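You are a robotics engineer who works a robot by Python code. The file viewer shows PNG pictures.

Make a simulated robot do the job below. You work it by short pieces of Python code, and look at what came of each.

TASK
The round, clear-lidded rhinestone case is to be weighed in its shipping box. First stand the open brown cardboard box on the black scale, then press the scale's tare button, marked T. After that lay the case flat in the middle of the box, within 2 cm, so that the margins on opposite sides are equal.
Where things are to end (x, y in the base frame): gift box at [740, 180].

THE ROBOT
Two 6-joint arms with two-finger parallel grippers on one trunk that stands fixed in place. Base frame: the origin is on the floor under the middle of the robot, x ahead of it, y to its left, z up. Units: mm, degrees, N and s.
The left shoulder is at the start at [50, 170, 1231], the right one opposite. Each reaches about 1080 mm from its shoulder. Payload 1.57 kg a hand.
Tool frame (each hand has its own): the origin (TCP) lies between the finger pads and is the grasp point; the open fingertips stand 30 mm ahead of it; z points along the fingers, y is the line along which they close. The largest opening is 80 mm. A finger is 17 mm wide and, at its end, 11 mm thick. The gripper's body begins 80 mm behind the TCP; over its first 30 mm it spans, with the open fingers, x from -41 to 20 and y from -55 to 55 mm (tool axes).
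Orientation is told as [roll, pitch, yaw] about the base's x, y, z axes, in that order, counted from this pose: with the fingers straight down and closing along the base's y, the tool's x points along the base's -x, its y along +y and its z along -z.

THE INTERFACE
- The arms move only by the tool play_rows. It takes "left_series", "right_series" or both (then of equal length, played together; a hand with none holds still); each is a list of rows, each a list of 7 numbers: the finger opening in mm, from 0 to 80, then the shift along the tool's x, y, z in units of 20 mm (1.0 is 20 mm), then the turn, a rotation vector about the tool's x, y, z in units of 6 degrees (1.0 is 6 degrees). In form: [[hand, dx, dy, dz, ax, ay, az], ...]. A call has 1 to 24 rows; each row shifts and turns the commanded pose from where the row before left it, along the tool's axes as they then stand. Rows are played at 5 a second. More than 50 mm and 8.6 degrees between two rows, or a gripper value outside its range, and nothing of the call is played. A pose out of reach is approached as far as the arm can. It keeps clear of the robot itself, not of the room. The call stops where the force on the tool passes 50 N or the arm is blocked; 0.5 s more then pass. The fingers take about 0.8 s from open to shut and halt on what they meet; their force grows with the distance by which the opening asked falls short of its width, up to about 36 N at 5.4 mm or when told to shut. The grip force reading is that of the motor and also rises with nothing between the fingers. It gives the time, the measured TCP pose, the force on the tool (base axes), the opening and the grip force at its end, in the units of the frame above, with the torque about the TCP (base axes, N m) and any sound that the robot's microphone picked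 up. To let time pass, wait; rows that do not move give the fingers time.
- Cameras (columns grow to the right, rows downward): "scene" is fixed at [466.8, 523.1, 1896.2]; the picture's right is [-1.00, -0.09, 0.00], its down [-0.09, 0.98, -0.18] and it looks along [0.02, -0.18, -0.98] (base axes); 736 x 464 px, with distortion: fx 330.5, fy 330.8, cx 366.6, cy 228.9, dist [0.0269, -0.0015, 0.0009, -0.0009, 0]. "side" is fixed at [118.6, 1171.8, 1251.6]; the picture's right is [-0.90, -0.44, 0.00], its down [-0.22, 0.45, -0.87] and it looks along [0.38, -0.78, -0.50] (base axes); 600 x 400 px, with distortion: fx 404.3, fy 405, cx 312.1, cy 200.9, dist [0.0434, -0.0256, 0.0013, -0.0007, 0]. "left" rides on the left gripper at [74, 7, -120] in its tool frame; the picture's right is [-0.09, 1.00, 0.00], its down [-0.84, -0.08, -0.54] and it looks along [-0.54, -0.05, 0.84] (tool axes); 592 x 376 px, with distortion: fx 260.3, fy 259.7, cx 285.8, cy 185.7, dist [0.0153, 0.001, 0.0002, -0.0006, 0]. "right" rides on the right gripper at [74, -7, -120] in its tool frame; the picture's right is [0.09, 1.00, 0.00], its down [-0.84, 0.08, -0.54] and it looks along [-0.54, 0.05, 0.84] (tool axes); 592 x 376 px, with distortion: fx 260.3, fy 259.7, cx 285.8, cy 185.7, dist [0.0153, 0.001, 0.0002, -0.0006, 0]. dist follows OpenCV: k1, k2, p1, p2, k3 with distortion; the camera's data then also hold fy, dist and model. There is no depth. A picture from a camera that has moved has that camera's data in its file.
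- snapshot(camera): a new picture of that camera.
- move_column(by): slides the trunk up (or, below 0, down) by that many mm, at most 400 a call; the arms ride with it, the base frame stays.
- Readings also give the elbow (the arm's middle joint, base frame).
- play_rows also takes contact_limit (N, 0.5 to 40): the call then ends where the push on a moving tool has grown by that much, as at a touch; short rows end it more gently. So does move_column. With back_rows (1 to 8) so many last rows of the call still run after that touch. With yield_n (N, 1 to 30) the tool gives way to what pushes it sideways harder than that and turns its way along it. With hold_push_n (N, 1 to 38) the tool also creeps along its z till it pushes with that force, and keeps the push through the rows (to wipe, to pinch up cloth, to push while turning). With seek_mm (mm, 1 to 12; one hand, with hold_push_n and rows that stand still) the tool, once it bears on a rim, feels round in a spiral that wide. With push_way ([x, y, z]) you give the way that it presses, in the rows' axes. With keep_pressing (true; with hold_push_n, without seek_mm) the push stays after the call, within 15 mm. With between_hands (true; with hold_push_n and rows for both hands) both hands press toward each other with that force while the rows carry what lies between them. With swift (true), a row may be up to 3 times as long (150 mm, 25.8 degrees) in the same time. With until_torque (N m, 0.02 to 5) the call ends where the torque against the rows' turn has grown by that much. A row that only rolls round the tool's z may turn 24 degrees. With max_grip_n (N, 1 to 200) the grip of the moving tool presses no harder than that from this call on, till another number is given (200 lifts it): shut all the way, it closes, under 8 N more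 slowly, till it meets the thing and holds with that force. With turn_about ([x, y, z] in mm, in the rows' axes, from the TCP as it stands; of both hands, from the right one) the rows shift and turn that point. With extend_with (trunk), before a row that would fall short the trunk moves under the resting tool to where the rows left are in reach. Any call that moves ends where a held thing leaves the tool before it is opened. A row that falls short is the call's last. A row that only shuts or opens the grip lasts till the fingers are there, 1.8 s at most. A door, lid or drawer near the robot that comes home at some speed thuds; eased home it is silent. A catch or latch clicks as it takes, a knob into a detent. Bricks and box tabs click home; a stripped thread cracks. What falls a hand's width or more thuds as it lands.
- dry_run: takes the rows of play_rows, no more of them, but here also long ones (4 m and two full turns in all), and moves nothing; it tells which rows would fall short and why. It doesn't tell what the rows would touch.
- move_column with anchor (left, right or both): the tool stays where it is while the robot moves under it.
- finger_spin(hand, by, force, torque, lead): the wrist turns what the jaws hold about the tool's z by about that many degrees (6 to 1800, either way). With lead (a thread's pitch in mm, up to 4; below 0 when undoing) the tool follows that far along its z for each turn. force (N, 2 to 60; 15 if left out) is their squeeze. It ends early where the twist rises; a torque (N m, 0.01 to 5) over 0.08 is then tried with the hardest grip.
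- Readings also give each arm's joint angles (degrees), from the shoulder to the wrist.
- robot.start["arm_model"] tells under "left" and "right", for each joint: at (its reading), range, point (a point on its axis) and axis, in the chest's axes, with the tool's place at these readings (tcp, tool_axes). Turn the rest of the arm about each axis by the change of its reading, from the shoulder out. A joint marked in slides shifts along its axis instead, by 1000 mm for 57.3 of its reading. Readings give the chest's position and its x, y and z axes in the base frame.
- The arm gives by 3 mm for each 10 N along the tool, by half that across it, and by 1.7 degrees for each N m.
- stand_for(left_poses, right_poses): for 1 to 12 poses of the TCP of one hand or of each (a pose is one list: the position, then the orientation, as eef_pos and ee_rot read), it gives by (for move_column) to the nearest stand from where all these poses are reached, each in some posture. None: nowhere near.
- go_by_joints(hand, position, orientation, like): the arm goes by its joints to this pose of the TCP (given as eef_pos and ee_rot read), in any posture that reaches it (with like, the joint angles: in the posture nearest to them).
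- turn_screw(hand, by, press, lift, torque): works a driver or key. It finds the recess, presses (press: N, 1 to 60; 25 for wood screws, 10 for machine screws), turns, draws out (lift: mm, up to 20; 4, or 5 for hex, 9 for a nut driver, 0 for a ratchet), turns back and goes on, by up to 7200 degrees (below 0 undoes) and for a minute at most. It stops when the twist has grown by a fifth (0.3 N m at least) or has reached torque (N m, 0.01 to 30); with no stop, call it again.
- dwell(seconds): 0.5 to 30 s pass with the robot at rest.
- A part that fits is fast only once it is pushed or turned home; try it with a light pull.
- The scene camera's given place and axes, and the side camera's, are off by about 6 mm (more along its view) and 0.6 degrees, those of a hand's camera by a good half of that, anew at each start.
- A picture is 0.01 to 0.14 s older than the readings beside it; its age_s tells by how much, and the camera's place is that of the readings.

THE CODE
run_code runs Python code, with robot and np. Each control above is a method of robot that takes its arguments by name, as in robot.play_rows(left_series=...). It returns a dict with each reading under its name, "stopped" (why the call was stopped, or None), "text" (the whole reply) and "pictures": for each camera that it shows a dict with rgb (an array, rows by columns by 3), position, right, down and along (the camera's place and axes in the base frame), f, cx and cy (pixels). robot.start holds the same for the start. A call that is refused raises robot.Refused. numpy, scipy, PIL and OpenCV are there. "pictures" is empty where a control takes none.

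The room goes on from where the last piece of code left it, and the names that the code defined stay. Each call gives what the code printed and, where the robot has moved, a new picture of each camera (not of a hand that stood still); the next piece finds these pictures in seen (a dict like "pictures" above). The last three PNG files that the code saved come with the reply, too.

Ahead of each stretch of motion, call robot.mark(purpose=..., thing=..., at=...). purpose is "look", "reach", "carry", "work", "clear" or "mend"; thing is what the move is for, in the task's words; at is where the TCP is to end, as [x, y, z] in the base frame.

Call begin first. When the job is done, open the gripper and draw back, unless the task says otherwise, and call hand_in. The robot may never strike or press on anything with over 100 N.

Request:
begin()

```text
The code runs in /workdir/runs/start0.
t: 0.0
left_eef_pos: [793.9, 170.6, 1008.6]
left_ee_rot: [0.0, 0.1, 0.0]
left_ft_force: [0.0, -0.2, 0.0]
left_torque: [0.0, -0.01, -0.01]
left_grip_width: 80.1
left_grip_force: 0.0
left_joint angles: [0.0, 0.0, 8.6, 10.9, 0.0, -90.0, 0.0]
left_elbow: [690.2, 166.9, 1233.0]
right_eef_pos: [794.5, -169.7, 1008.5]
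right_ee_rot: [-0.1, 0.0, 0.0]
right_ft_force: [0.3, 0.4, 0.2]
right_torque: [-0.04, -0.01, 0.01]
right_grip_width: 80.1
right_grip_force: 0.1
right_joint angles: [0.0, 0.0, 8.5, 11.1, 0.0, -90.0, 0.0]
right_elbow: [690.3, -168.7, 1231.9]
trunk travel left (down, up): [-736.0, 234.0]
chest position: [2.4, 0.0, 1229.7]
chest axes: [[1.0, 0.0, -0.0018], [0.0, 1.0, 0.0], [0.0018, 0.0, 1.0]]
at 0 s; pictures: scene, right, left, side
```

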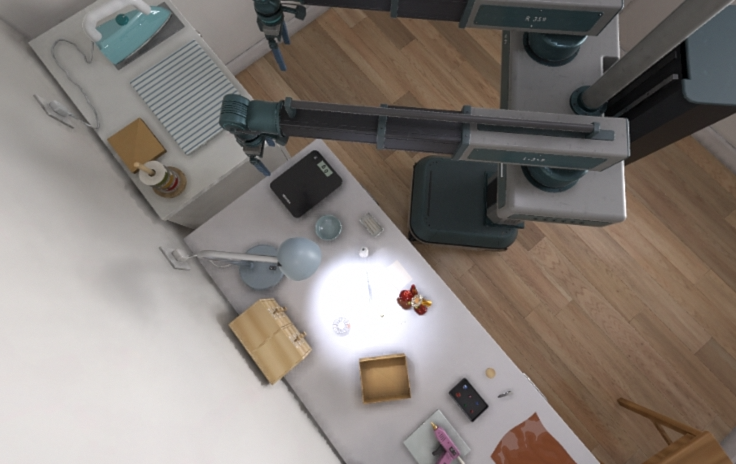

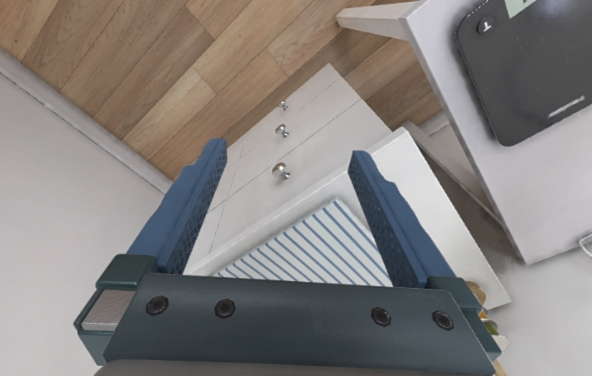

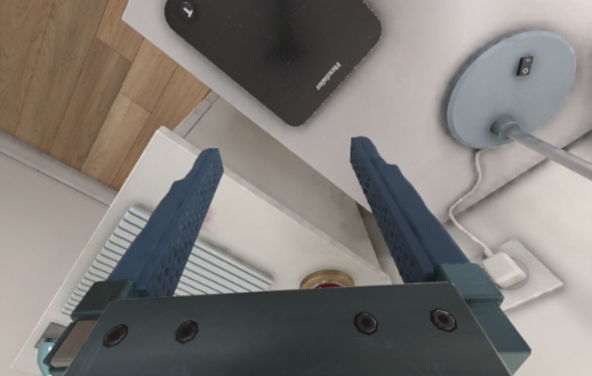

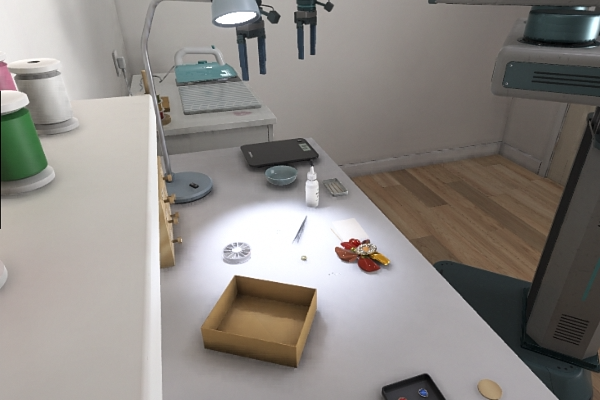

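```python
import cv2, json
from PIL import Image
S=robot.start
print(S.keys())
for k,v in S.items():
    if k not in('pictures','text'): print(k,v)
P=S['pictures']
for k,p in P.items():
    print(k,{a:b for a,b in p.items() if a!='rgb'})
def crop(p,x0,y0,x1,y1,s,name):
    im=p['rgb'] if isinstance(p,dict) else p
    c=cv2.resize(np.ascontiguousarray(im[y0:y1,x0:x1]),None,fx=s,fy=s,interpolation=cv2.INTER_CUBIC)
    Image.fromarray(c).save(name)
crop(P['scene'],220,120,470,420,4,'a.png')
crop(P['side'],140,100,440,400,4,'b.png')
crop(P['left'],0,0,592,376,2,'c.png')
```

```text
dict_keys(['stopped', 'text', 't', 'left_eef_pos', 'left_ee_rot', 'left_ft_force', 'left_torque', 'left_grip_width', 'left_grip_force', 'left_joint angles', 'left_elbow', 'right_eef_pos', 'right_ee_rot', 'right_ft_force', 'right_torque', 'right_grip_width', 'right_grip_force', 'right_joint angles', 'right_elbow', 'trunk travel left (down, up)', 'chest position', 'chest axes', 'pictures', 'arm_model'])
stopped None
t 0.0
left_eef_pos [793.9, 170.6, 1008.6]
left_ee_rot [0.0, 0.1, 0.0]
left_ft_force [0.0, -0.2, 0.0]
left_torque [0.0, -0.01, -0.01]
left_grip_width 80.1
left_grip_force 0.0
left_joint angles [0.0, 0.0, 8.6, 10.9, 0.0, -90.0, 0.0]
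left_elbow [690.2, 166.9, 1233.0]
right_eef_pos [794.5, -169.7, 1008.5]
right_ee_rot [-0.1, 0.0, 0.0]
right_ft_force [0.3, 0.4, 0.2]
right_torque [-0.04, -0.01, 0.01]
right_grip_width 80.1
right_grip_force 0.1
right_joint angles [0.0, 0.0, 8.5, 11.1, 0.0, -90.0, 0.0]
right_elbow [690.3, -168.7, 1231.9]
trunk travel left (down, up) [-736.0, 234.0]
chest position [2.4, 0.0, 1229.7]
chest axes [[1.0, 0.0, -0.0018], [0.0, 1.0, 0.0], [0.0018, 0.0, 1.0]]
arm_model {'left': {'at': [0.0, 0.0, 8.65, 10.93, 0.0, -89.96, 0.0], 'range': [[-107.0, 107.0], [0.0, 0.0], [0.0, 14.0], [0.0, 14.0], [-164.0, 164.0], [-115.0, 115.0], [-172.0, 172.0]], 'point': [[48.0, 170.0, -109.2], [47.8, 170.0, 0.8], [478.7, 170.0, 1.6], [689.5, 170.0, 1.9], [689.5, 170.0, 1.9], [789.5, 170.0, 2.1], [789.6, 170.0, -62.9]], 'axis': [[-0.0018, 0.0, 1.0], [0.0, 0.0, 0.0], [1.0, 0.0, 0.0018], [1.0, 0.0, 0.0018], [-1.0, 0.0, -0.0018], [0.0, -1.0, -0.0001], [-0.0025, -0.0001, 1.0]], 'slides': [False, False, True, True, False, False, False], 'tcp': [790.0, 170.0, -217.9], 'tool_axes': [[-1.0, 0.0, -0.0025], [0.0, 1.0, 0.0001], [0.0025, 0.0001, -1.0]]}, 'right': {'at': [0.0, 0.01, 8.47, 11.11, 0.0, -89.96, 0.0], 'range': [[-107.0, 107.0], [0.0, 0.0], [0.0, 14.0], [0.0, 14.0], [-164.0, 164.0], [-115.0, 115.0], [-172.0, 172.0]], 'point': [[48.0, -170.0, -109.2], [47.8, -170.0, 0.8], [475.6, -170.0, 1.6], [689.5, -170.0, 1.9], [689.5, -170.0, 1.9], [789.5, -170.0, 2.1], [789.6, -170.0, -62.9]], 'axis': [[0.0018, 0.0, -1.0], [0.0, 0.0, 0.0], [1.0, 0.0, 0.0018], [1.0, 0.0, 0.0018], [1.0, 0.0, 0.0018], [0.0, -1.0, 0.0001], [0.0025, -0.0001, -1.0]], 'slides': [False, False, True, True, False, False, False], 'tcp': [790.0, -170.0, -217.9], 'tool_axes': [[-1.0, 0.0, -0.0025], [0.0, 1.0, -0.0001], [0.0025, -0.0001, -1.0]]}}
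scene {'position': array([ 466.8,  523.1, 1896.2]), 'right': array([-0.9957, -0.0925,  0.    ]), 'down': array([-0.091 ,  0.9791, -0.1816]), 'along': array([ 0.0168, -0.1809, -0.9834]), 'f': 330.5, 'cx': 366.6, 'cy': 228.9, 'fy': 330.8, 'dist': array([ 0.0269, -0.0015,  0.0009, -0.0009,  0.    ]), 'model': 'radial', 'age_s': 0.085}
right {'position': array([ 720.6, -176.8, 1129.3]), 'right': array([-9.210e-02,  9.958e-01,  2.000e-04]), 'down': array([0.8375, 0.0773, 0.541 ]), 'along': array([ 0.5387,  0.05  , -0.841 ]), 'f': 260.3, 'cx': 285.8, 'cy': 185.7, 'fy': 259.7, 'dist': array([ 0.0153,  0.001 ,  0.0002, -0.0006,  0.    ]), 'model': 'radial', 'age_s': 0.037}
left {'position': array([ 721.3,  177.9, 1129.6]), 'right': array([ 9.140e-02,  9.959e-01, -2.000e-04]), 'down': array([ 0.8367, -0.0767,  0.5423]), 'along': array([ 0.5401, -0.0497, -0.8401]), 'f': 260.3, 'cx': 285.8, 'cy': 185.7, 'fy': 259.7, 'dist': array([ 0.0153,  0.001 ,  0.0002, -0.0006,  0.    ]), 'model': 'radial', 'age_s': 0.025}
side {'position': array([ 118.6, 1171.8, 1251.6]), 'right': array([-0.8994, -0.4371,  0.    ]), 'down': array([-0.2172,  0.4469, -0.8678]), 'along': array([ 0.3793, -0.7805, -0.4969]), 'f': 404.3, 'cx': 312.1, 'cy': 200.9, 'fy': 405.0, 'dist': array([ 0.0434, -0.0256,  0.0013, -0.0007,  0.    ]), 'model': 'radial', 'age_s': 0.105}
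at 0 s; pictures: a.png, b.png, c.png
```

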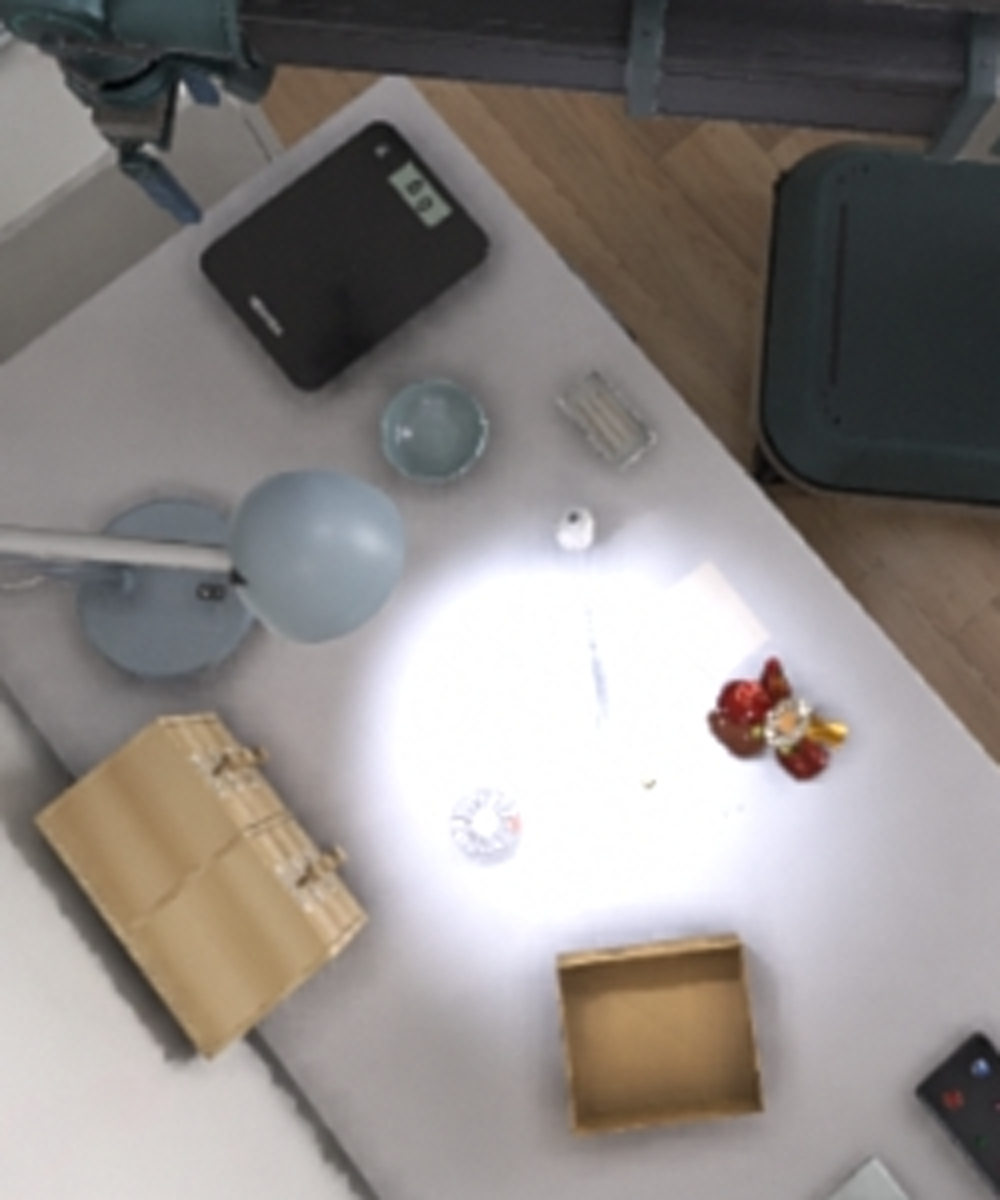

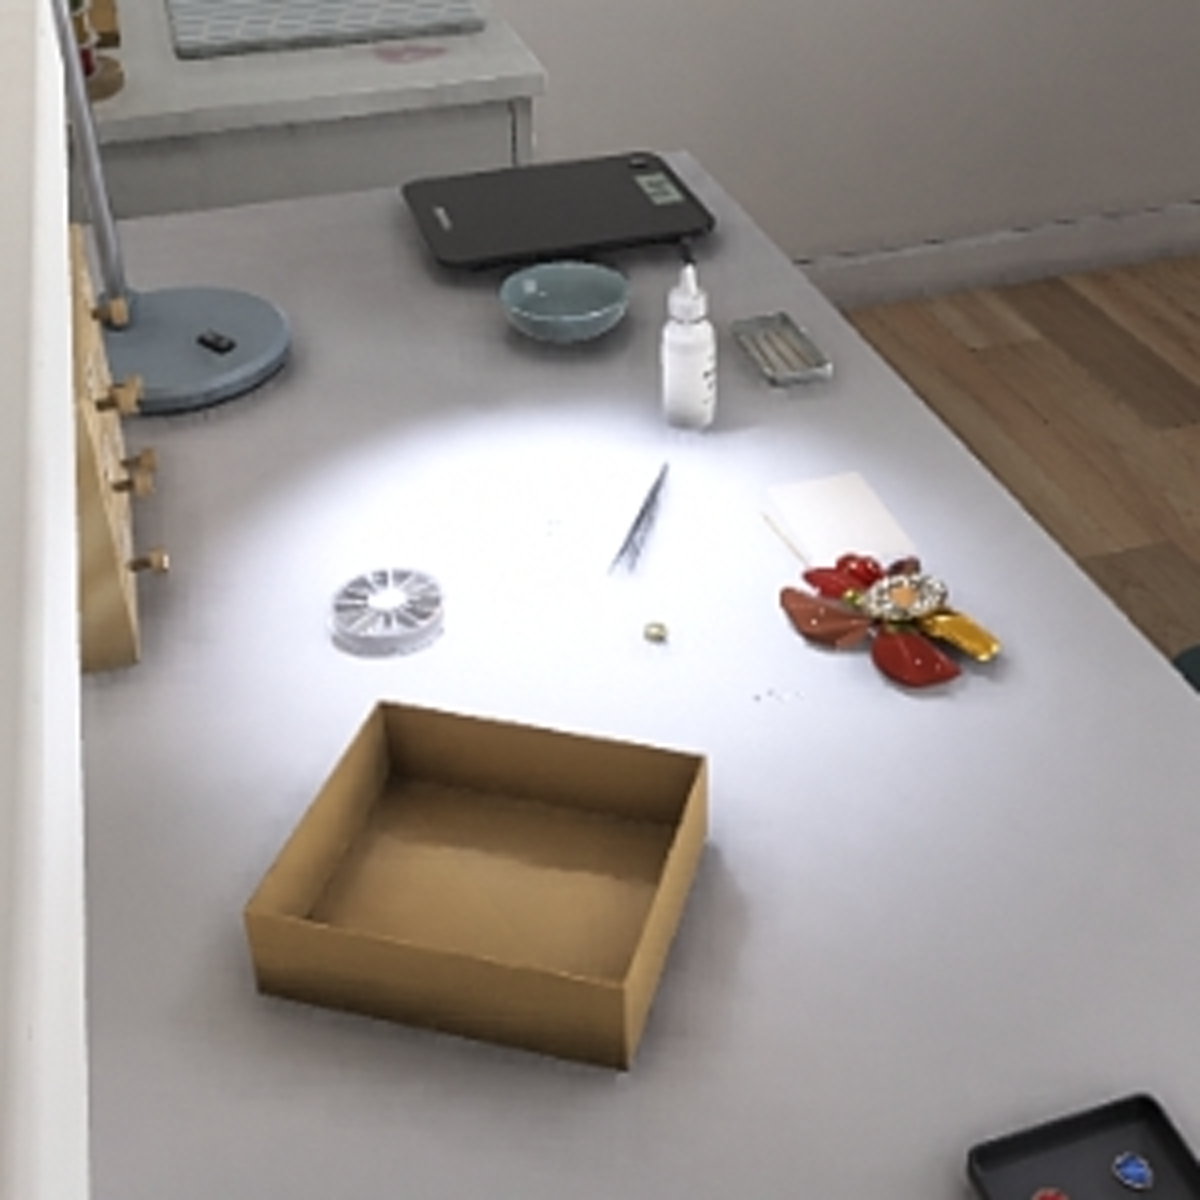

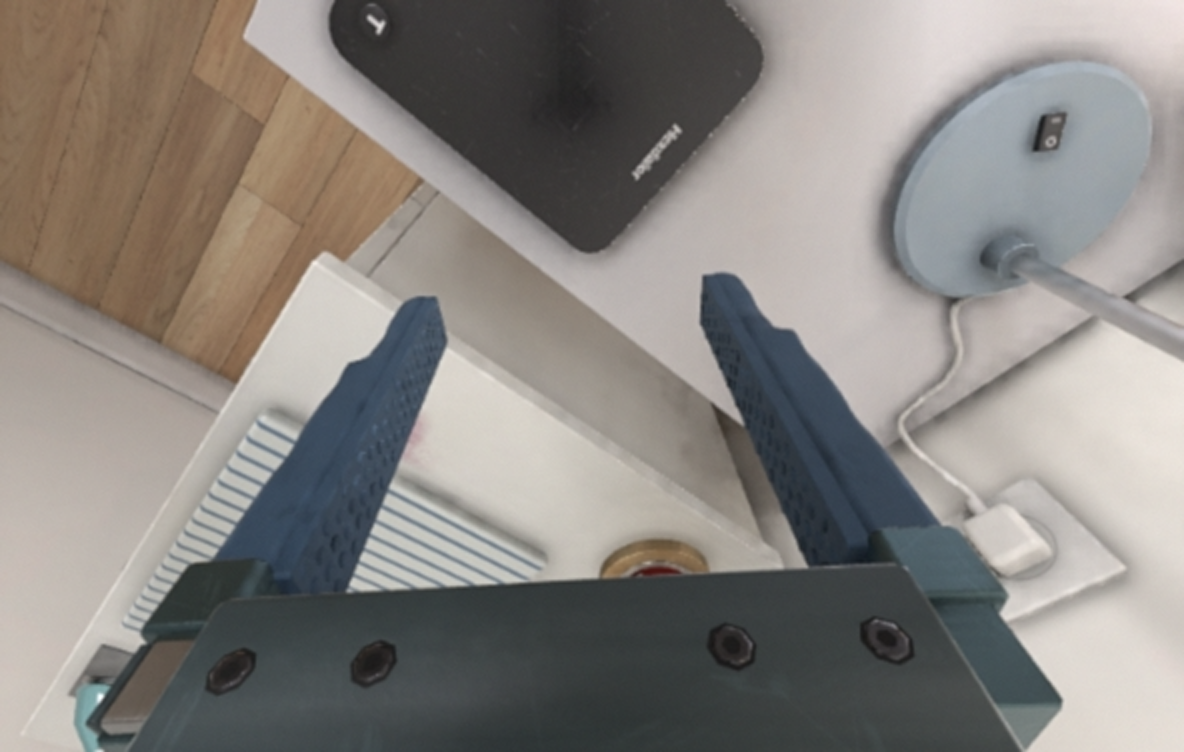

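```python
def K(p): return np.array([[p['f'],0,p['cx']],[0,p.get('fy',p['f']),p['cy']],[0,0,1.]])
def Rc(p): return np.array([p['right'],p['down'],p['along']],float)
def ray(p,u,v):
    n=cv2.undistortPoints(np.array([[[u,v]]],float),K(p),np.array(p['dist'],float))[0,0]
    d=Rc(p).T@np.array([n[0],n[1],1.]); return np.array(p['position'],float),d/np.linalg.norm(d)
def onz(p,u,v,z):
    o,d=ray(p,u,v); return o+d*(z-o[2])/d[2]
def proj(p,X):
    X=np.atleast_2d(np.array(X,float)); c=(X-np.array(p['position']))@Rc(p).T
    return cv2.projectPoints(c,np.zeros(3),np.zeros(3),K(p),np.array(p['dist'],float))[0][:,0]
def tri(*obs):
    A=np.zeros((3,3));b=np.zeros(3);rs=[]
    for p,u,v in obs:
        o,d=ray(p,u,v);M=np.eye(3)-np.outer(d,d);A+=M;b+=M@o;rs.append((o,M))
    X=np.linalg.solve(A,b)
    return X.round(1),[round(float(np.linalg.norm(M@(X-o))),1) for o,M in rs]
sc=lambda x,y:(P['scene'],220+(x+.5)/4-.5,120+(y+.5)/4-.5)
sd=lambda x,y:(P['side'],140+(x+.5)/4-.5,100+(y+.5)/4-.5)
lf=lambda x,y:(P['left'],(x+.5)/2-.5,(y+.5)/2-.5)
print('box rim')
for a,b in [((557,957),(380,702)),((740,935),(708,756)),((763,1110),(627,986)),((577,1135),(245,911))]:
    print(tri(sc(*a),sd(*b)))
print('case',tri(sc(486,825),sd(388,598)))
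print('T',tri(sc(382,151),sd(640,162),lf(375,21),(P['right'],486,26)))
print('T',tri(lf(375,21),(P['right'],486,26)))
print('table corner',tri(sc(402,72),sd(688,150),lf(245,37)))
print('bead',tri(sc(648,783),sd(655,632)))
print('switch',tri(sc(210,592),sd(216,342),lf(1050,132)))
print('bottle top',tri(sc(574,516),sd(686,243)))
crop(P['scene'],255,135,355,235,10,'a.png')
crop(P['side'],130,0,360,210,5,'b.png')
crop(P['right'],392,0,592,200,5,'c.png')
```

```text
box rim
(array([474.1, 738.7, 792.1]), [3.4, 3.4])
(array([331.8, 708.3, 792.8]), [3.3, 3.3])
(array([305.5, 831.2, 799. ]), [2.5, 2.5])
(array([445.4, 862. , 799.7]), [2.4, 2.4])
case (array([540.6, 646.4, 764.3]), [1.3, 1.3])
T (array([703.3,  64.4, 760.6]), [7.3, 3.7, 1.4, 5.1])
T (array([706.4,  63.5, 759.2]), [1.8, 1.8])
table corner (array([698.8, -20.3, 744.6]), [8.4, 2.1, 7.0])
bead (array([411.6, 602.1, 755.7]), [2.8, 2.8])
switch (array([797.1, 474.6, 767.4]), [5.4, 2.2, 5.1])
bottle top (array([492.6, 399.1, 868.1]), [3.6, 3.6])
at 0 s; pictures: a.png, b.png, c.png
```

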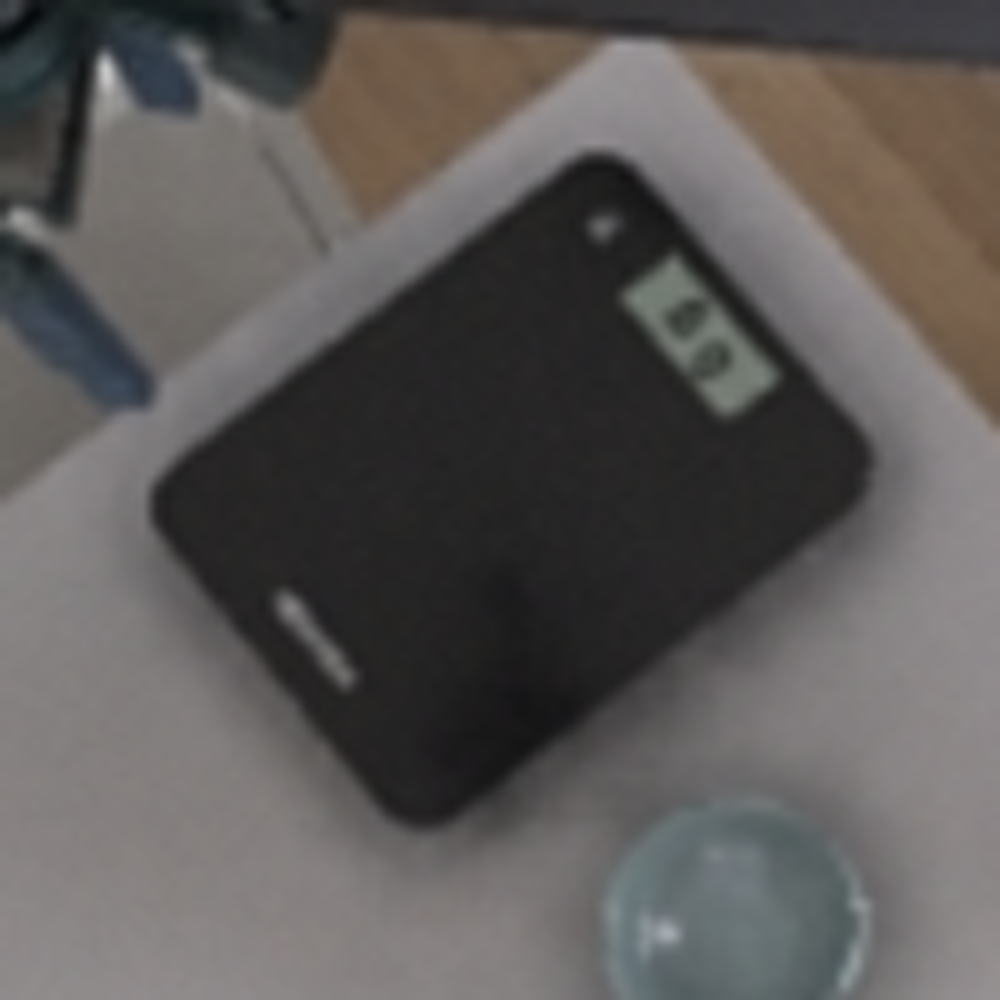

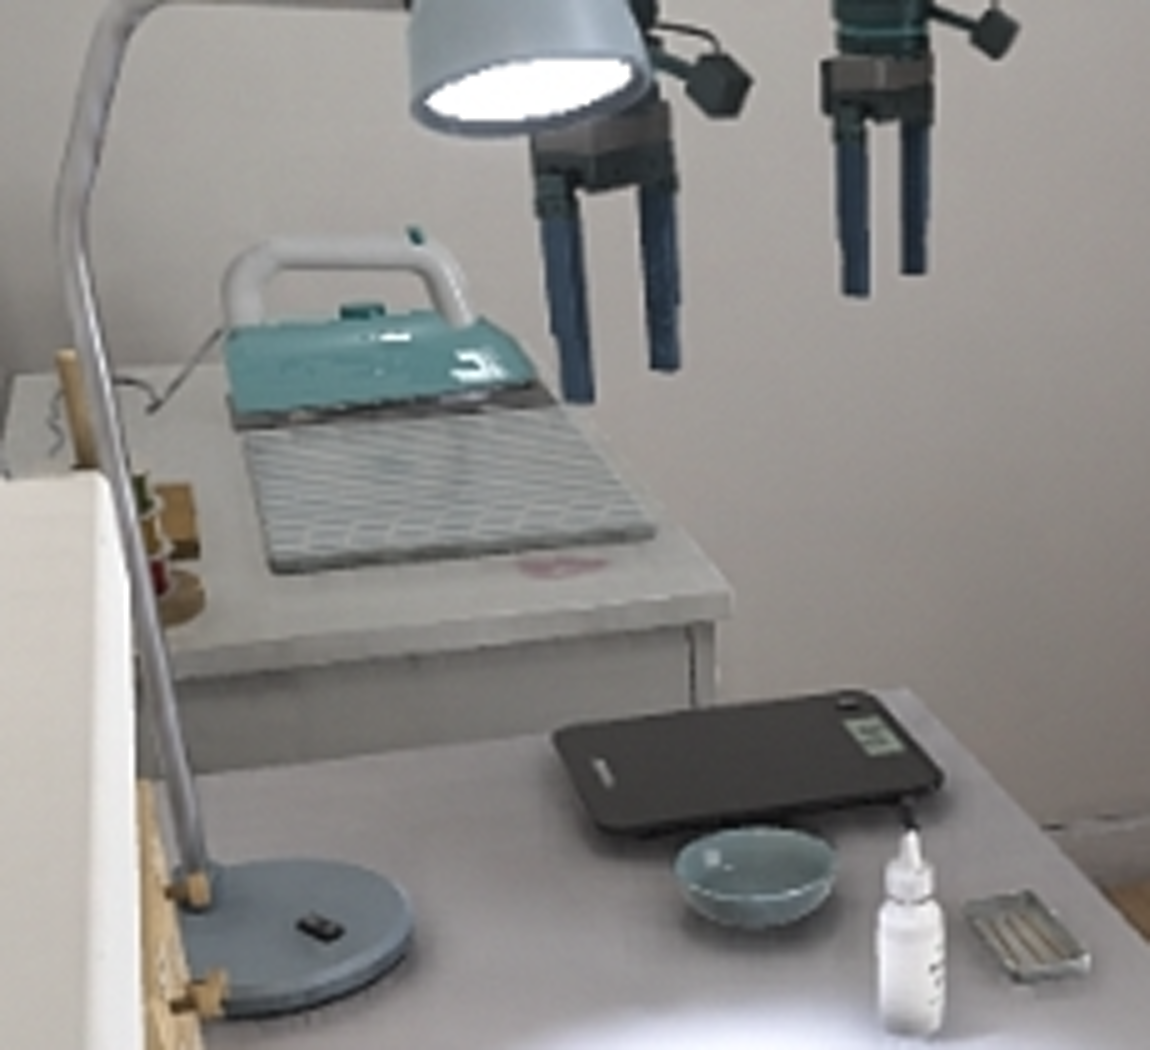

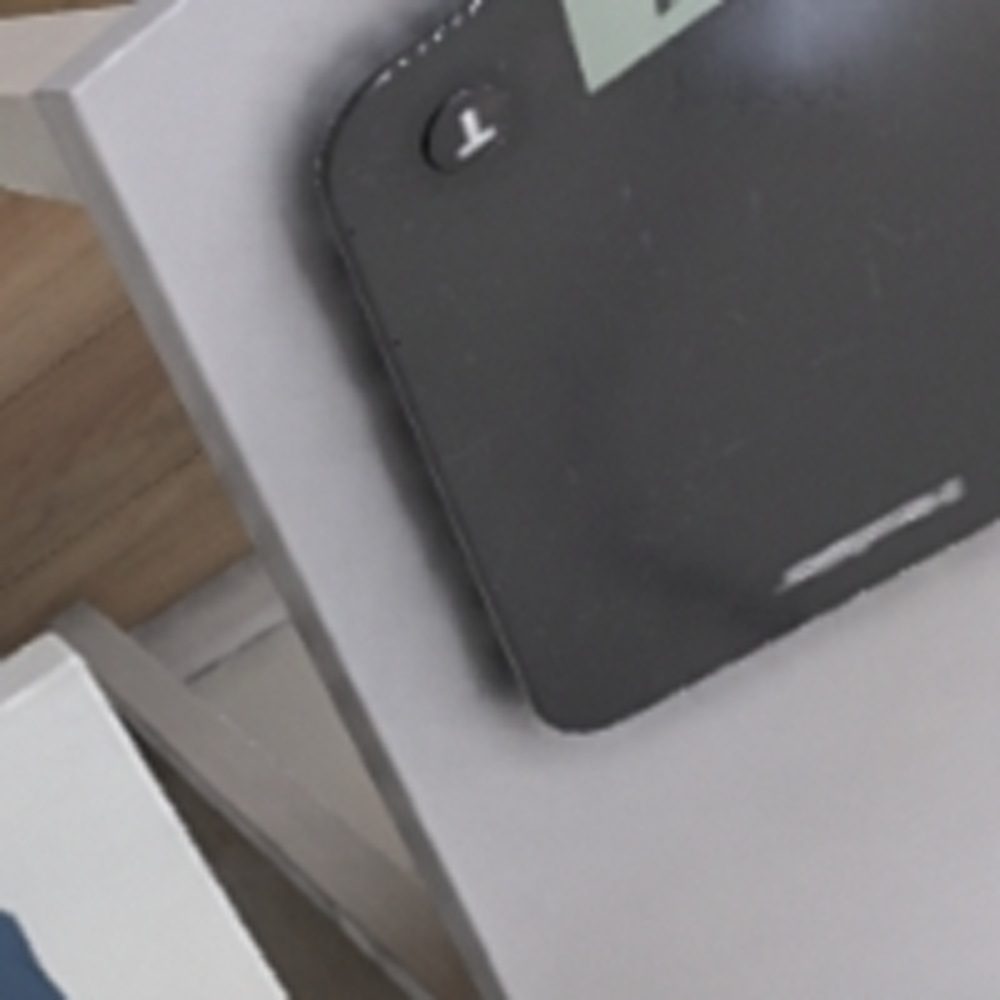

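```python
s2=lambda x,y:(P['side'],130+(x+.5)/5-.5,0+(y+.5)/5-.5)
print('lamp neck',tri(sc(238,578),s2(408,3)))
print('lamp stem base',tri(sc(125,580),lf(1012,258)))
for z in (1080,1100,1130,1160,1200):
    print(z,'scene head',[onz(*sc(*q),z).round() for q in [(232,560),(405,555),(320,470),(315,642)]],'side rim',onz(*s2(530,95),z).round())
print('wall',onz(P['scene'],186,240,745),onz(P['scene'],345,463,745))
print('front',onz(P['scene'],322,140,745),onz(P['scene'],598,463,745))
print('dresser corner',tri(lf(323,253),(P['right'],403,127)), tri(lf(323,253),(P['right'],403,127),s2(730,590)))
print('dresser back',tri(lf(777,553),(P['right'],511,302)))
for dep in (200,250,300,350,400,450):
    o,d=ray(P['side'],152,95); X=o+d*dep/(d@P['side']['along']); print(dep,X.round(),proj(P['scene'],X).round(), onz(P['side'],160,399,X[2]).round())
print(robot.dry_run(left_series=[[80,0,0,5,0,0,0]])['text'])
print(robot.dry_run(left_series=[[80,0,0,1,0,0,0]])['text'])
print(robot.dry_run(left_series=[[80,15,0,0,0,0,0],[80,5,20,0,0,0,0],[80,0,7,0,0,0,0],[80,0,0,11,0,0,0]])['text'])
print(robot.stand_for(left_poses=[[400,720,790,0,0,12]]))
crop(P['scene'],0,0,736,464,2,'a.png')
crop(P['side'],0,0,600,400,2,'b.png')
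```

```text
lamp neck (array([ 657.4,  488.2, 1197. ]), [3.0, 3.0])
lamp stem base (array([872.7, 473.3, 773.9]), [9.2, 9.2])
1080 scene head [array([ 692.,  470., 1080.]), array([ 586.,  457., 1080.]), array([ 645.,  409., 1080.]), array([ 634.,  514., 1080.])] side rim [1133. -241. 1080.]
1100 scene head [array([ 686.,  471., 1100.]), array([ 583.,  459., 1100.]), array([ 641.,  412., 1100.]), array([ 630.,  515., 1100.])] side rim [1015.  -77. 1100.]
1130 scene head [array([ 678.,  473., 1130.]), array([ 579.,  461., 1130.]), array([ 634.,  416., 1130.]), array([ 624.,  515., 1130.])] side rim [ 838.  170. 1130.]
1160 scene head [array([ 670.,  475., 1160.]), array([ 575.,  463., 1160.]), array([ 628.,  420., 1160.]), array([ 618.,  515., 1160.])] side rim [ 660.  417. 1160.]
1200 scene head [array([ 659.,  478., 1200.]), array([ 569.,  467., 1200.]), array([ 619.,  426., 1200.]), array([ 610.,  516., 1200.])] side rim [ 424.  747. 1200.]
wall [1110.0930186   408.47897605  745.        ] [ 484.50572927 1049.71087891  745.        ]
front [682.59013941  -7.84487463 745.        ] [-288.63971026  971.18527938  745.        ]
dresser corner (array([831.5,  -4.3, 782.9]), [0.1, 0.1]) (array([829.7,  -4.6, 795.4]), [6.3, 5.4, 6.4])
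dresser back (array([1179.3,  342.8,  790.8]), [4.6, 4.6])
200 [ 276. 1027. 1197.] [[448. 596.]] [ 155. 1148. 1197.]
250 [ 316.  991. 1184.] [[426. 562.]] [ 164. 1142. 1184.]
300 [ 355.  954. 1170.] [[404. 530.]] [ 173. 1136. 1170.]
350 [ 395.  918. 1157.] [[385. 501.]] [ 182. 1130. 1157.]
400 [ 434.  882. 1143.] [[366. 473.]] [ 191. 1124. 1143.]
450 [ 474.  846. 1129.] [[349. 448.]] [ 200. 1118. 1129.]
left hand would fall short: row 1 (row 1: the arm can't take that pose from this posture; short by 99.0 mm and 0.0 degrees; the last pose is in reach with the trunk moved by -100.0 mm; with extend_with the robot looks for a place from which the rows are in reach)
left hand would fall short: row 1 (row 1: the arm can't take that pose from this posture; short by 20.0 mm and 0.0 degrees; no clear posture reaches the last pose from here; with extend_with the robot looks for a place from which the rows are in reach)
left hand would fall short: row 2, 3, 4 (row 2: the arm can't take that pose from this posture; short by 57.0 mm and 0.0 degrees; no clear posture reaches the last pose from here; with extend_with the robot looks for a place from which the rows are in reach)
{'stopped': None, 'text': 'by: None', 'by': None, 'pictures': {}}
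at 0 s; pictures: scene, side, a.png, b.png
```

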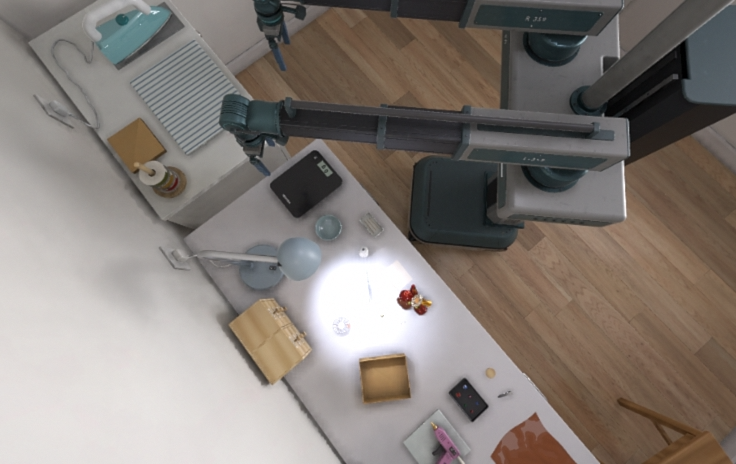

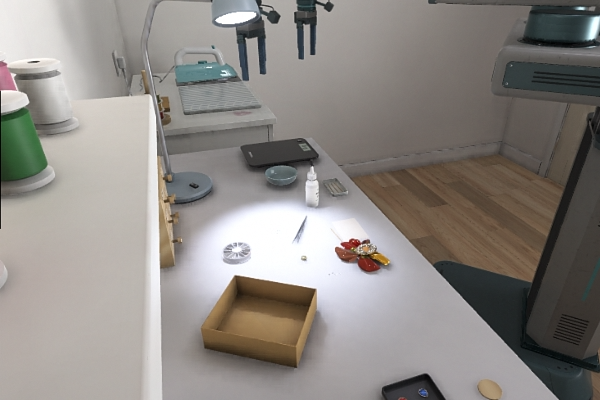

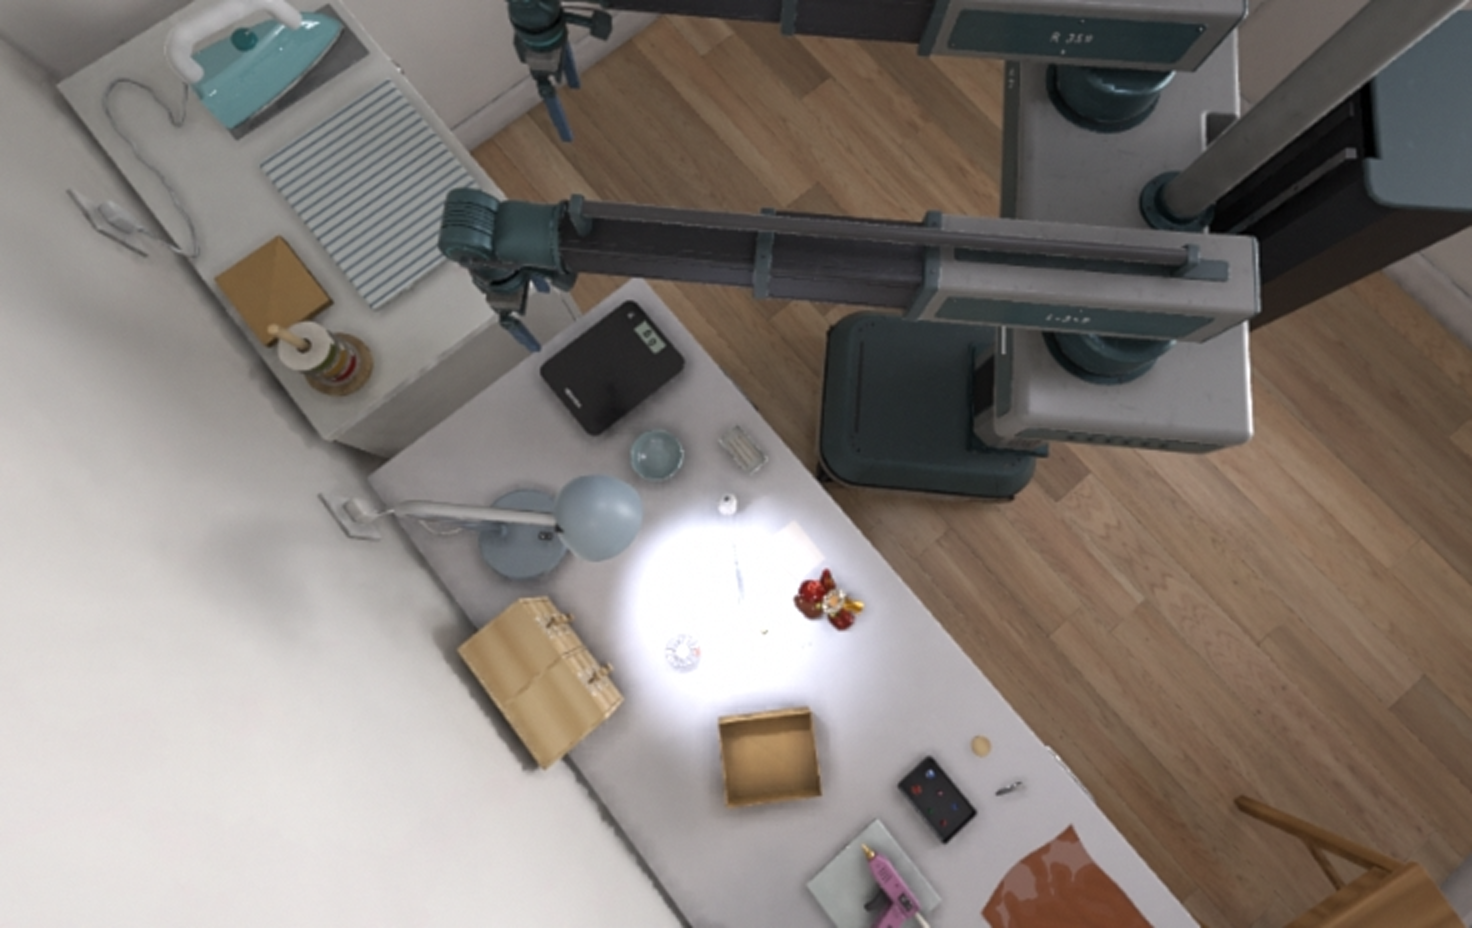

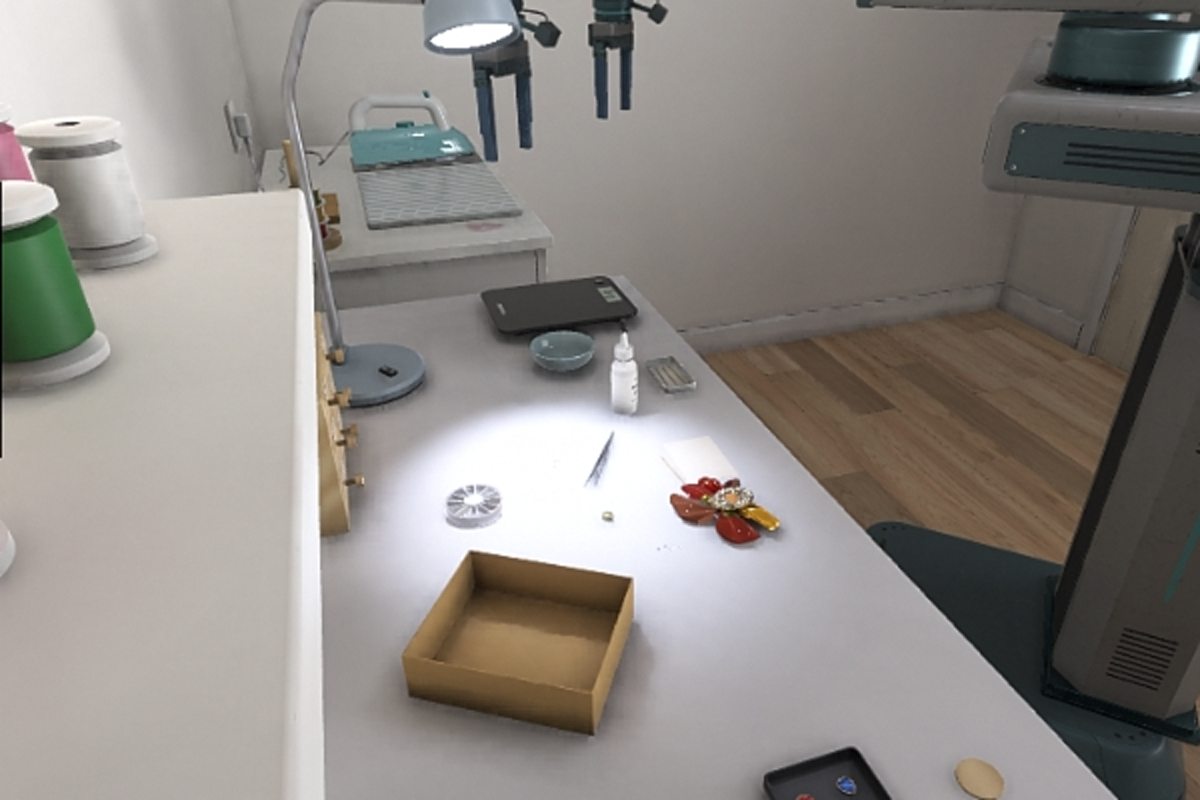

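```python
from scipy.spatial.transform import Rotation as Ro, Slerp
R0=np.diag([-1.,1,-1])
def RM(rpy): return Ro.from_euler('xyz',rpy,degrees=True).as_matrix()@R0
def rows_from(pos,R,poses):
    rows=[];pos=np.array(pos,float)
    for g,p,Rn in poses:
        p=np.array(p,float)
        d=R.T@(p-pos)/20; a=np.degrees(Ro.from_matrix(R.T@Rn).as_rotvec())/6
        rows.append([float(g),*map(float,d),*map(float,a)]);pos=p;R=Rn
    return rows
st=S
p0=np.array(st['left_eef_pos']);Rl=RM(st['left_ee_rot'])
def pol(r,a,z,sh=(50,170)): return np.array([sh[0]+r*np.cos(np.radians(a)),sh[1]+r*np.sin(np.radians(a)),z])
for yawf in (0,1):
  for r in (430,480,600):
    poses=[(80,pol(r,a,p0[2]),RM([0,0,a*yawf])) for a in range(0,100,5)]
    print(yawf,r,robot.dry_run(left_series=rows_from(p0,Rl,poses))['text'])
for z in (1008.6,908.6,858.6,808.6,783.6,758.6):
    print(z,robot.stand_for(left_poses=[[400,720,z,0,0,12]])['text'],robot.stand_for(left_poses=[[540,646,z,0,0,45]])['text'],robot.stand_for(left_poses=[[740,180,z,0,0,0]])['text'])
```

```text
0 430 left hand would fall short: row 10 (row 10: joint 2 at its end (1 is at the shoulder); short by 20.0 mm and 0.0 degrees; another posture of the arm reaches the last pose; with extend_with the robot looks for a place from which the rows are in reach)
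0 480 left hand would fall short: row 11 (row 11: the arm can't take that pose from this posture; short by 22.0 mm and 0.0 degrees; another posture of the arm reaches the last pose; with extend_with the robot looks for a place from which the rows are in reach)
0 600 every row is in reach
1 430 left hand would fall short: row 10 (row 10: joint 2 at its end (1 is at the shoulder); short by 20.0 mm and 3.0 degrees; another posture of the arm reaches the last pose; with extend_with the robot looks for a place from which the rows are in reach)
1 480 left hand would fall short: row 11 (row 11: the arm can't take that pose from this posture; short by 22.0 mm and 3.0 degrees; another posture of the arm reaches the last pose; with extend_with the robot looks for a place from which the rows are in reach)
1 600 every row is in reach
1008.6 by: None by: None by: None
908.6 by: None by: None by: None
858.6 by: None by: None by: None
808.6 by: None by: None by: None
783.6 by: None by: None by: None
758.6 by: None by: None by: None
at 0 s; pictures: scene, side
```

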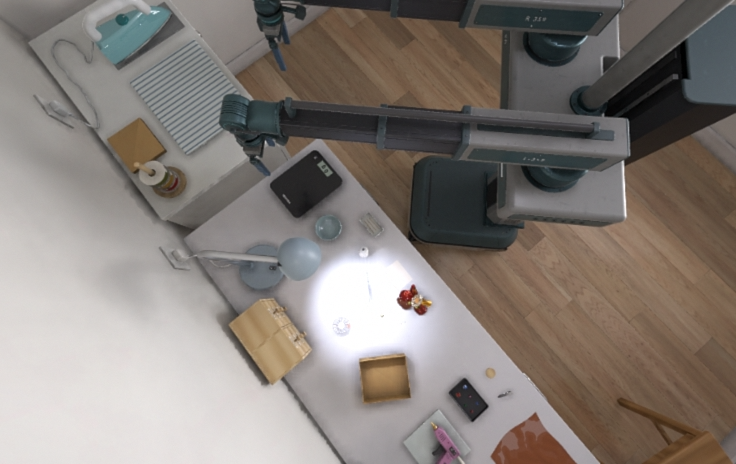

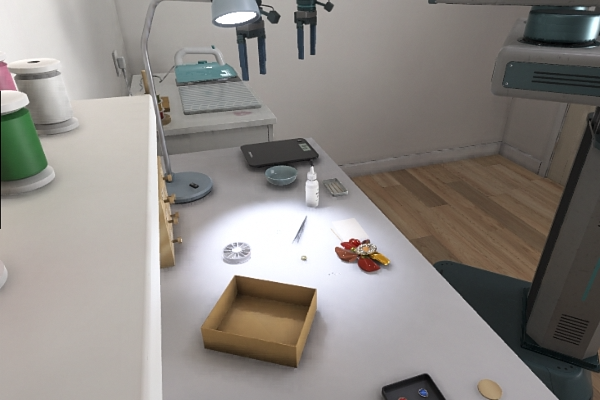

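```python
from scipy.interpolate import PchipInterpolator, CubicSpline
for r in (460,500,520,540,560,580):
    poses=[(80,pol(r,a,p0[2]),RM([0,0,0])) for a in range(30,72,2)]
    print(r,robot.dry_run(left_series=rows_from(p0,RM([0,0,0]),poses))['text'])
s3=lambda x,y:(P['scene'],255+(x+.5)/10-.5,135+(y+.5)/10-.5)
for nm,pts in dict(far=[(175,540),(380,800)],left=[(180,460),(560,165)],near=[(640,170),(860,425)],right=[(850,510),(470,812)],T=[(603,228)],disp=[(620,293),(675,252),(782,378),(728,420)]).items():
    print(nm,[onz(*s3(*q),758).round() for q in pts])
for nm,pts in dict(left=[(345,68),(570,243)],far=[(612,245),(755,92)],T=[(375,21)],right=[(728,0),(757,36)]).items():
    print(nm,[onz(*lf(*q),757).round() for q in pts])
print('wrist',[onz(P['scene'],u/2,v/2,1240).round() for u,v in [(440,240),(450,190),(495,190),(490,262)]])
print('drawers',[onz(*sc(*q),900).round() for q in [(38,820),(160,722),(330,950),(210,1058)]],[onz(*sc(*q),745).round() for q in [(215,715),(368,915)]])
```

```text
460 every row is in reach
500 every row is in reach
520 every row is in reach
540 every row is in reach
560 every row is in reach
580 every row is in reach
far [array([836., 199., 758.]), array([751., 287., 758.])]
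left [array([838., 169., 758.]), array([717.,  45., 758.])]
near [array([688.,  44., 758.]), array([597., 133., 758.])]
right [array([597., 165., 758.]), array([719., 288., 758.])]
T [array([698.,  68., 758.])]
disp [array([689.,  92., 758.]), array([671.,  74., 758.]), array([627., 118., 758.]), array([645., 136., 758.])]
left [array([726.,  37., 757.]), array([848., 165., 757.])]
far [array([853., 195., 757.]), array([762., 290., 757.])]
T [array([705.,  63., 757.])]
right [array([713., 269., 757.]), array([732., 288., 757.])]
wrist [array([ 811.,  196., 1240.]), array([ 810.,  138., 1240.]), array([ 762.,  133., 1240.]), array([ 754.,  216., 1240.])]
drawers [array([853., 656., 900.]), array([777., 580., 900.]), array([632., 726., 900.]), array([706., 803., 900.])] [array([779., 579., 745.]), array([630., 727., 745.])]
at 0 s; pictures: scene, side
```

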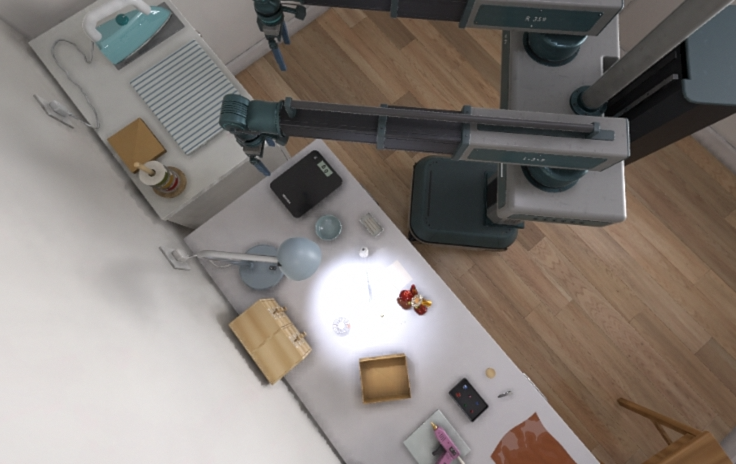

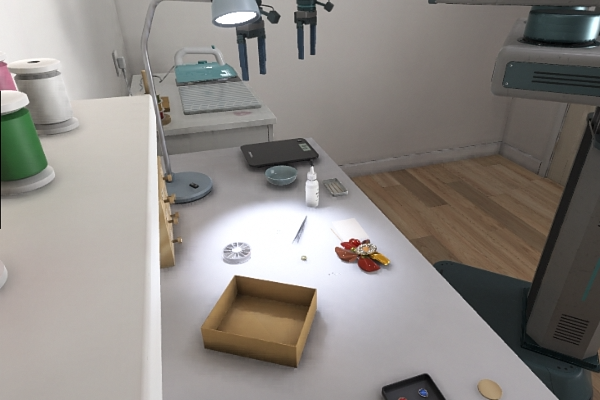

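```python
LAMP=np.array([617.,470.])
def ease(n,ramp=3):
    w=np.array([min(1,(i+1)/(ramp+1),(n-i)/(ramp+1)) for i in range(n)]);return np.cumsum(w)/w.sum()
def plan(pts,yaw0,yaw1,g,n,ramp=3):
    pts=np.array(pts,float); s=np.r_[0,np.cumsum(np.linalg.norm(np.diff(pts,axis=0),axis=1))]
    cs=CubicSpline(s,pts,bc_type='natural'); t=np.linspace(0,s[-1],600); q=cs(t)
    L=np.r_[0,np.cumsum(np.linalg.norm(np.diff(q,axis=0),axis=1))]
    e=ease(n,ramp); xy=cs(np.interp(e*L[-1],L,t))
    gs=g if hasattr(g,'__len__') else [g]*n
    poses=[(gs[i],[*xy[i],0],RM([0,0,yaw0+(yaw1-yaw0)*e[i]])) for i in range(n)]
    rows=rows_from([*pts[0],0],RM([0,0,yaw0]),poses)
    A=np.array(rows)
    print('len %.0f maxstep %.1f maxturn %.1f lampdist %.0f rmin %.0f'%(L[-1],20*np.linalg.norm(A[:,1:4],axis=1).max(),6*abs(A[:,6]).max(),np.linalg.norm(q-LAMP,axis=1).min(),np.linalg.norm(q-[50,170],axis=1).min()))
    return rows
rows1=plan([p0[:2],[630,240],[480,375],[420,540],[403,723]],0,12,40,21)
print(robot.dry_run(left_series=rows1)['text'])
```

```text
len 743 maxstep 41.3 maxturn 0.7 lampdist 167 rmin 475
left hand would fall short: row 14 (row 14: the arm can't take that pose from this posture; short by 10.0 mm and 0.0 degrees; another posture of the arm reaches the last pose; with extend_with the robot looks for a place from which the rows are in reach)
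at 0 s; pictures: scene, side
```

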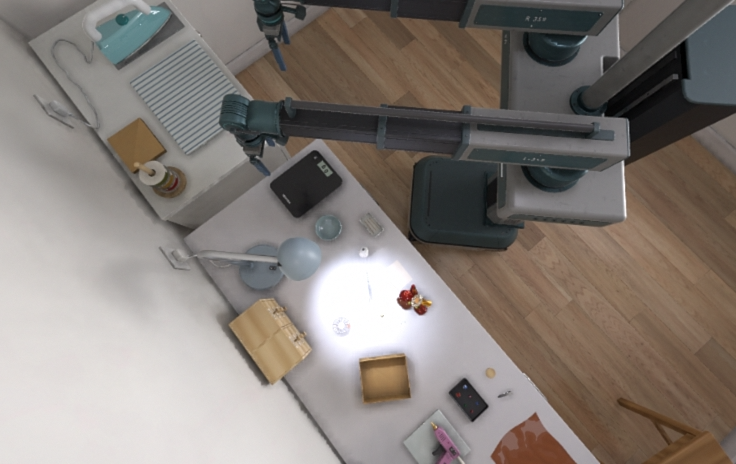

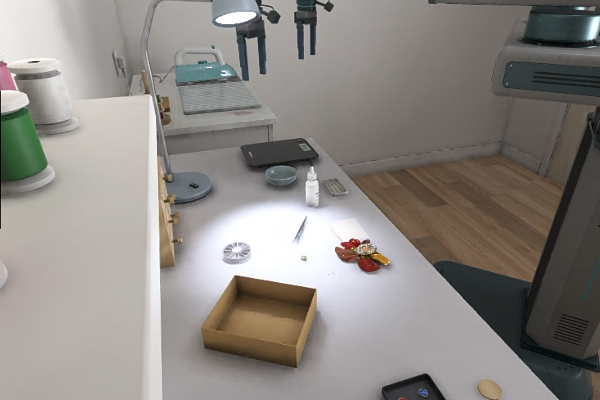

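```python
for pts,n in [([[630,240],[480,375],[420,540]],24),([[630,240],[485,380],[435,540]],24),([[630,240],[485,380],[445,540]],24),([[630,240],[485,380],[445,540]],21)]:
    rows=plan([p0[:2],*pts,[403,723]],0,12,40,n)
    print(robot.dry_run(left_series=rows)['text'])
```

```text
len 743 maxstep 35.4 maxturn 0.6 lampdist 167 rmin 475
left hand would fall short: row 16, 20 (row 16: the arm can't take that pose from this posture; short by 25.0 mm and 0.0 degrees; another posture of the arm reaches the last pose; with extend_with the robot looks for a place from which the rows are in reach)
len 736 maxstep 35.1 maxturn 0.6 lampdist 158 rmin 483
left hand would fall short: row 16, 20 (row 16: the arm can't take that pose from this posture; short by 25.0 mm and 0.0 degrees; another posture of the arm reaches the last pose; with extend_with the robot looks for a place from which the rows are in reach)
len 736 maxstep 35.1 maxturn 0.6 lampdist 156 rmin 483
left hand would fall short: row 16, 20 (row 16: the arm can't take that pose from this posture; short by 25.0 mm and 0.0 degrees; another posture of the arm reaches the last pose; with extend_with the robot looks for a place from which the rows are in reach)
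len 736 maxstep 40.9 maxturn 0.7 lampdist 156 rmin 483
left hand would fall short: row 14 (row 14: the arm can't take that pose from this posture; short by 10.0 mm and 0.0 degrees; another posture of the arm reaches the last pose; with extend_with the robot looks for a place from which the rows are in reach)
at 0 s; pictures: scene, side
```

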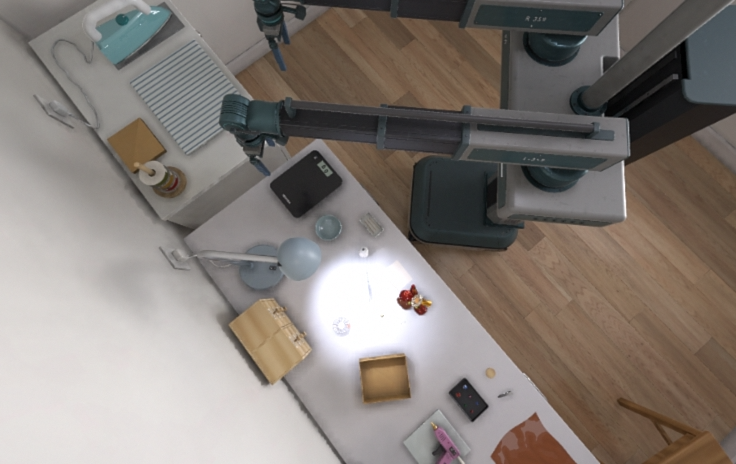

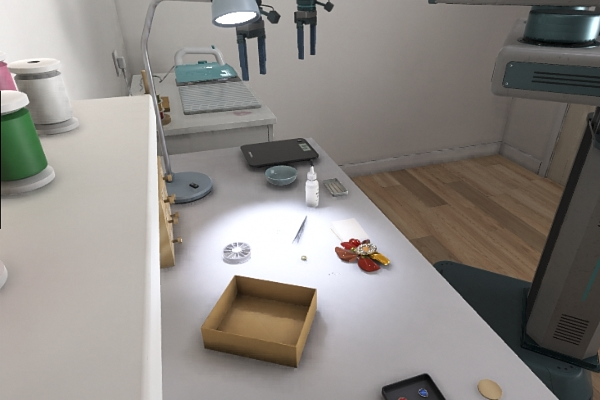

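```python
base=plan([p0[:2],[630,240],[480,375],[425,540],[403,723]],0,12,40,22)
for dz in (-3,-2,-1.4,-0.7,0,0.7,1.4,2,3):
    rows=[r[:3]+[dz/20/len(base)]+r[4:] for r in base]
    print(dz,robot.dry_run(left_series=rows)['text'][:150])
```

```text
len 742 maxstep 39.0 maxturn 0.6 lampdist 166 rmin 475
-3 left hand would fall short: row 14 (row 14: the arm can't take that pose from this posture; short by 37.0 mm and 1.0 degrees; no clear posture reaches
-2 left hand would fall short: row 14 (row 14: the arm can't take that pose from this posture; short by 37.0 mm and 1.0 degrees; no clear posture reaches
-1.4 left hand would fall short: row 14 (row 14: the arm can't take that pose from this posture; short by 37.0 mm and 1.0 degrees; no clear posture reaches
-0.7 left hand would fall short: row 16, 20 (row 16: the arm can't take that pose from this posture; short by 31.0 mm and 0.0 degrees; another posture of t
0 left hand would fall short: row 16, 20 (row 16: the arm can't take that pose from this posture; short by 31.0 mm and 0.0 degrees; another posture of t
0.7 left hand would fall short: row 16, 20 (row 16: the arm can't take that pose from this posture; short by 31.0 mm and 0.0 degrees; another posture of t
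1.4 every row is in reach
2 every row is in reach
3 every row is in reach
at 0 s; pictures: scene, side
```

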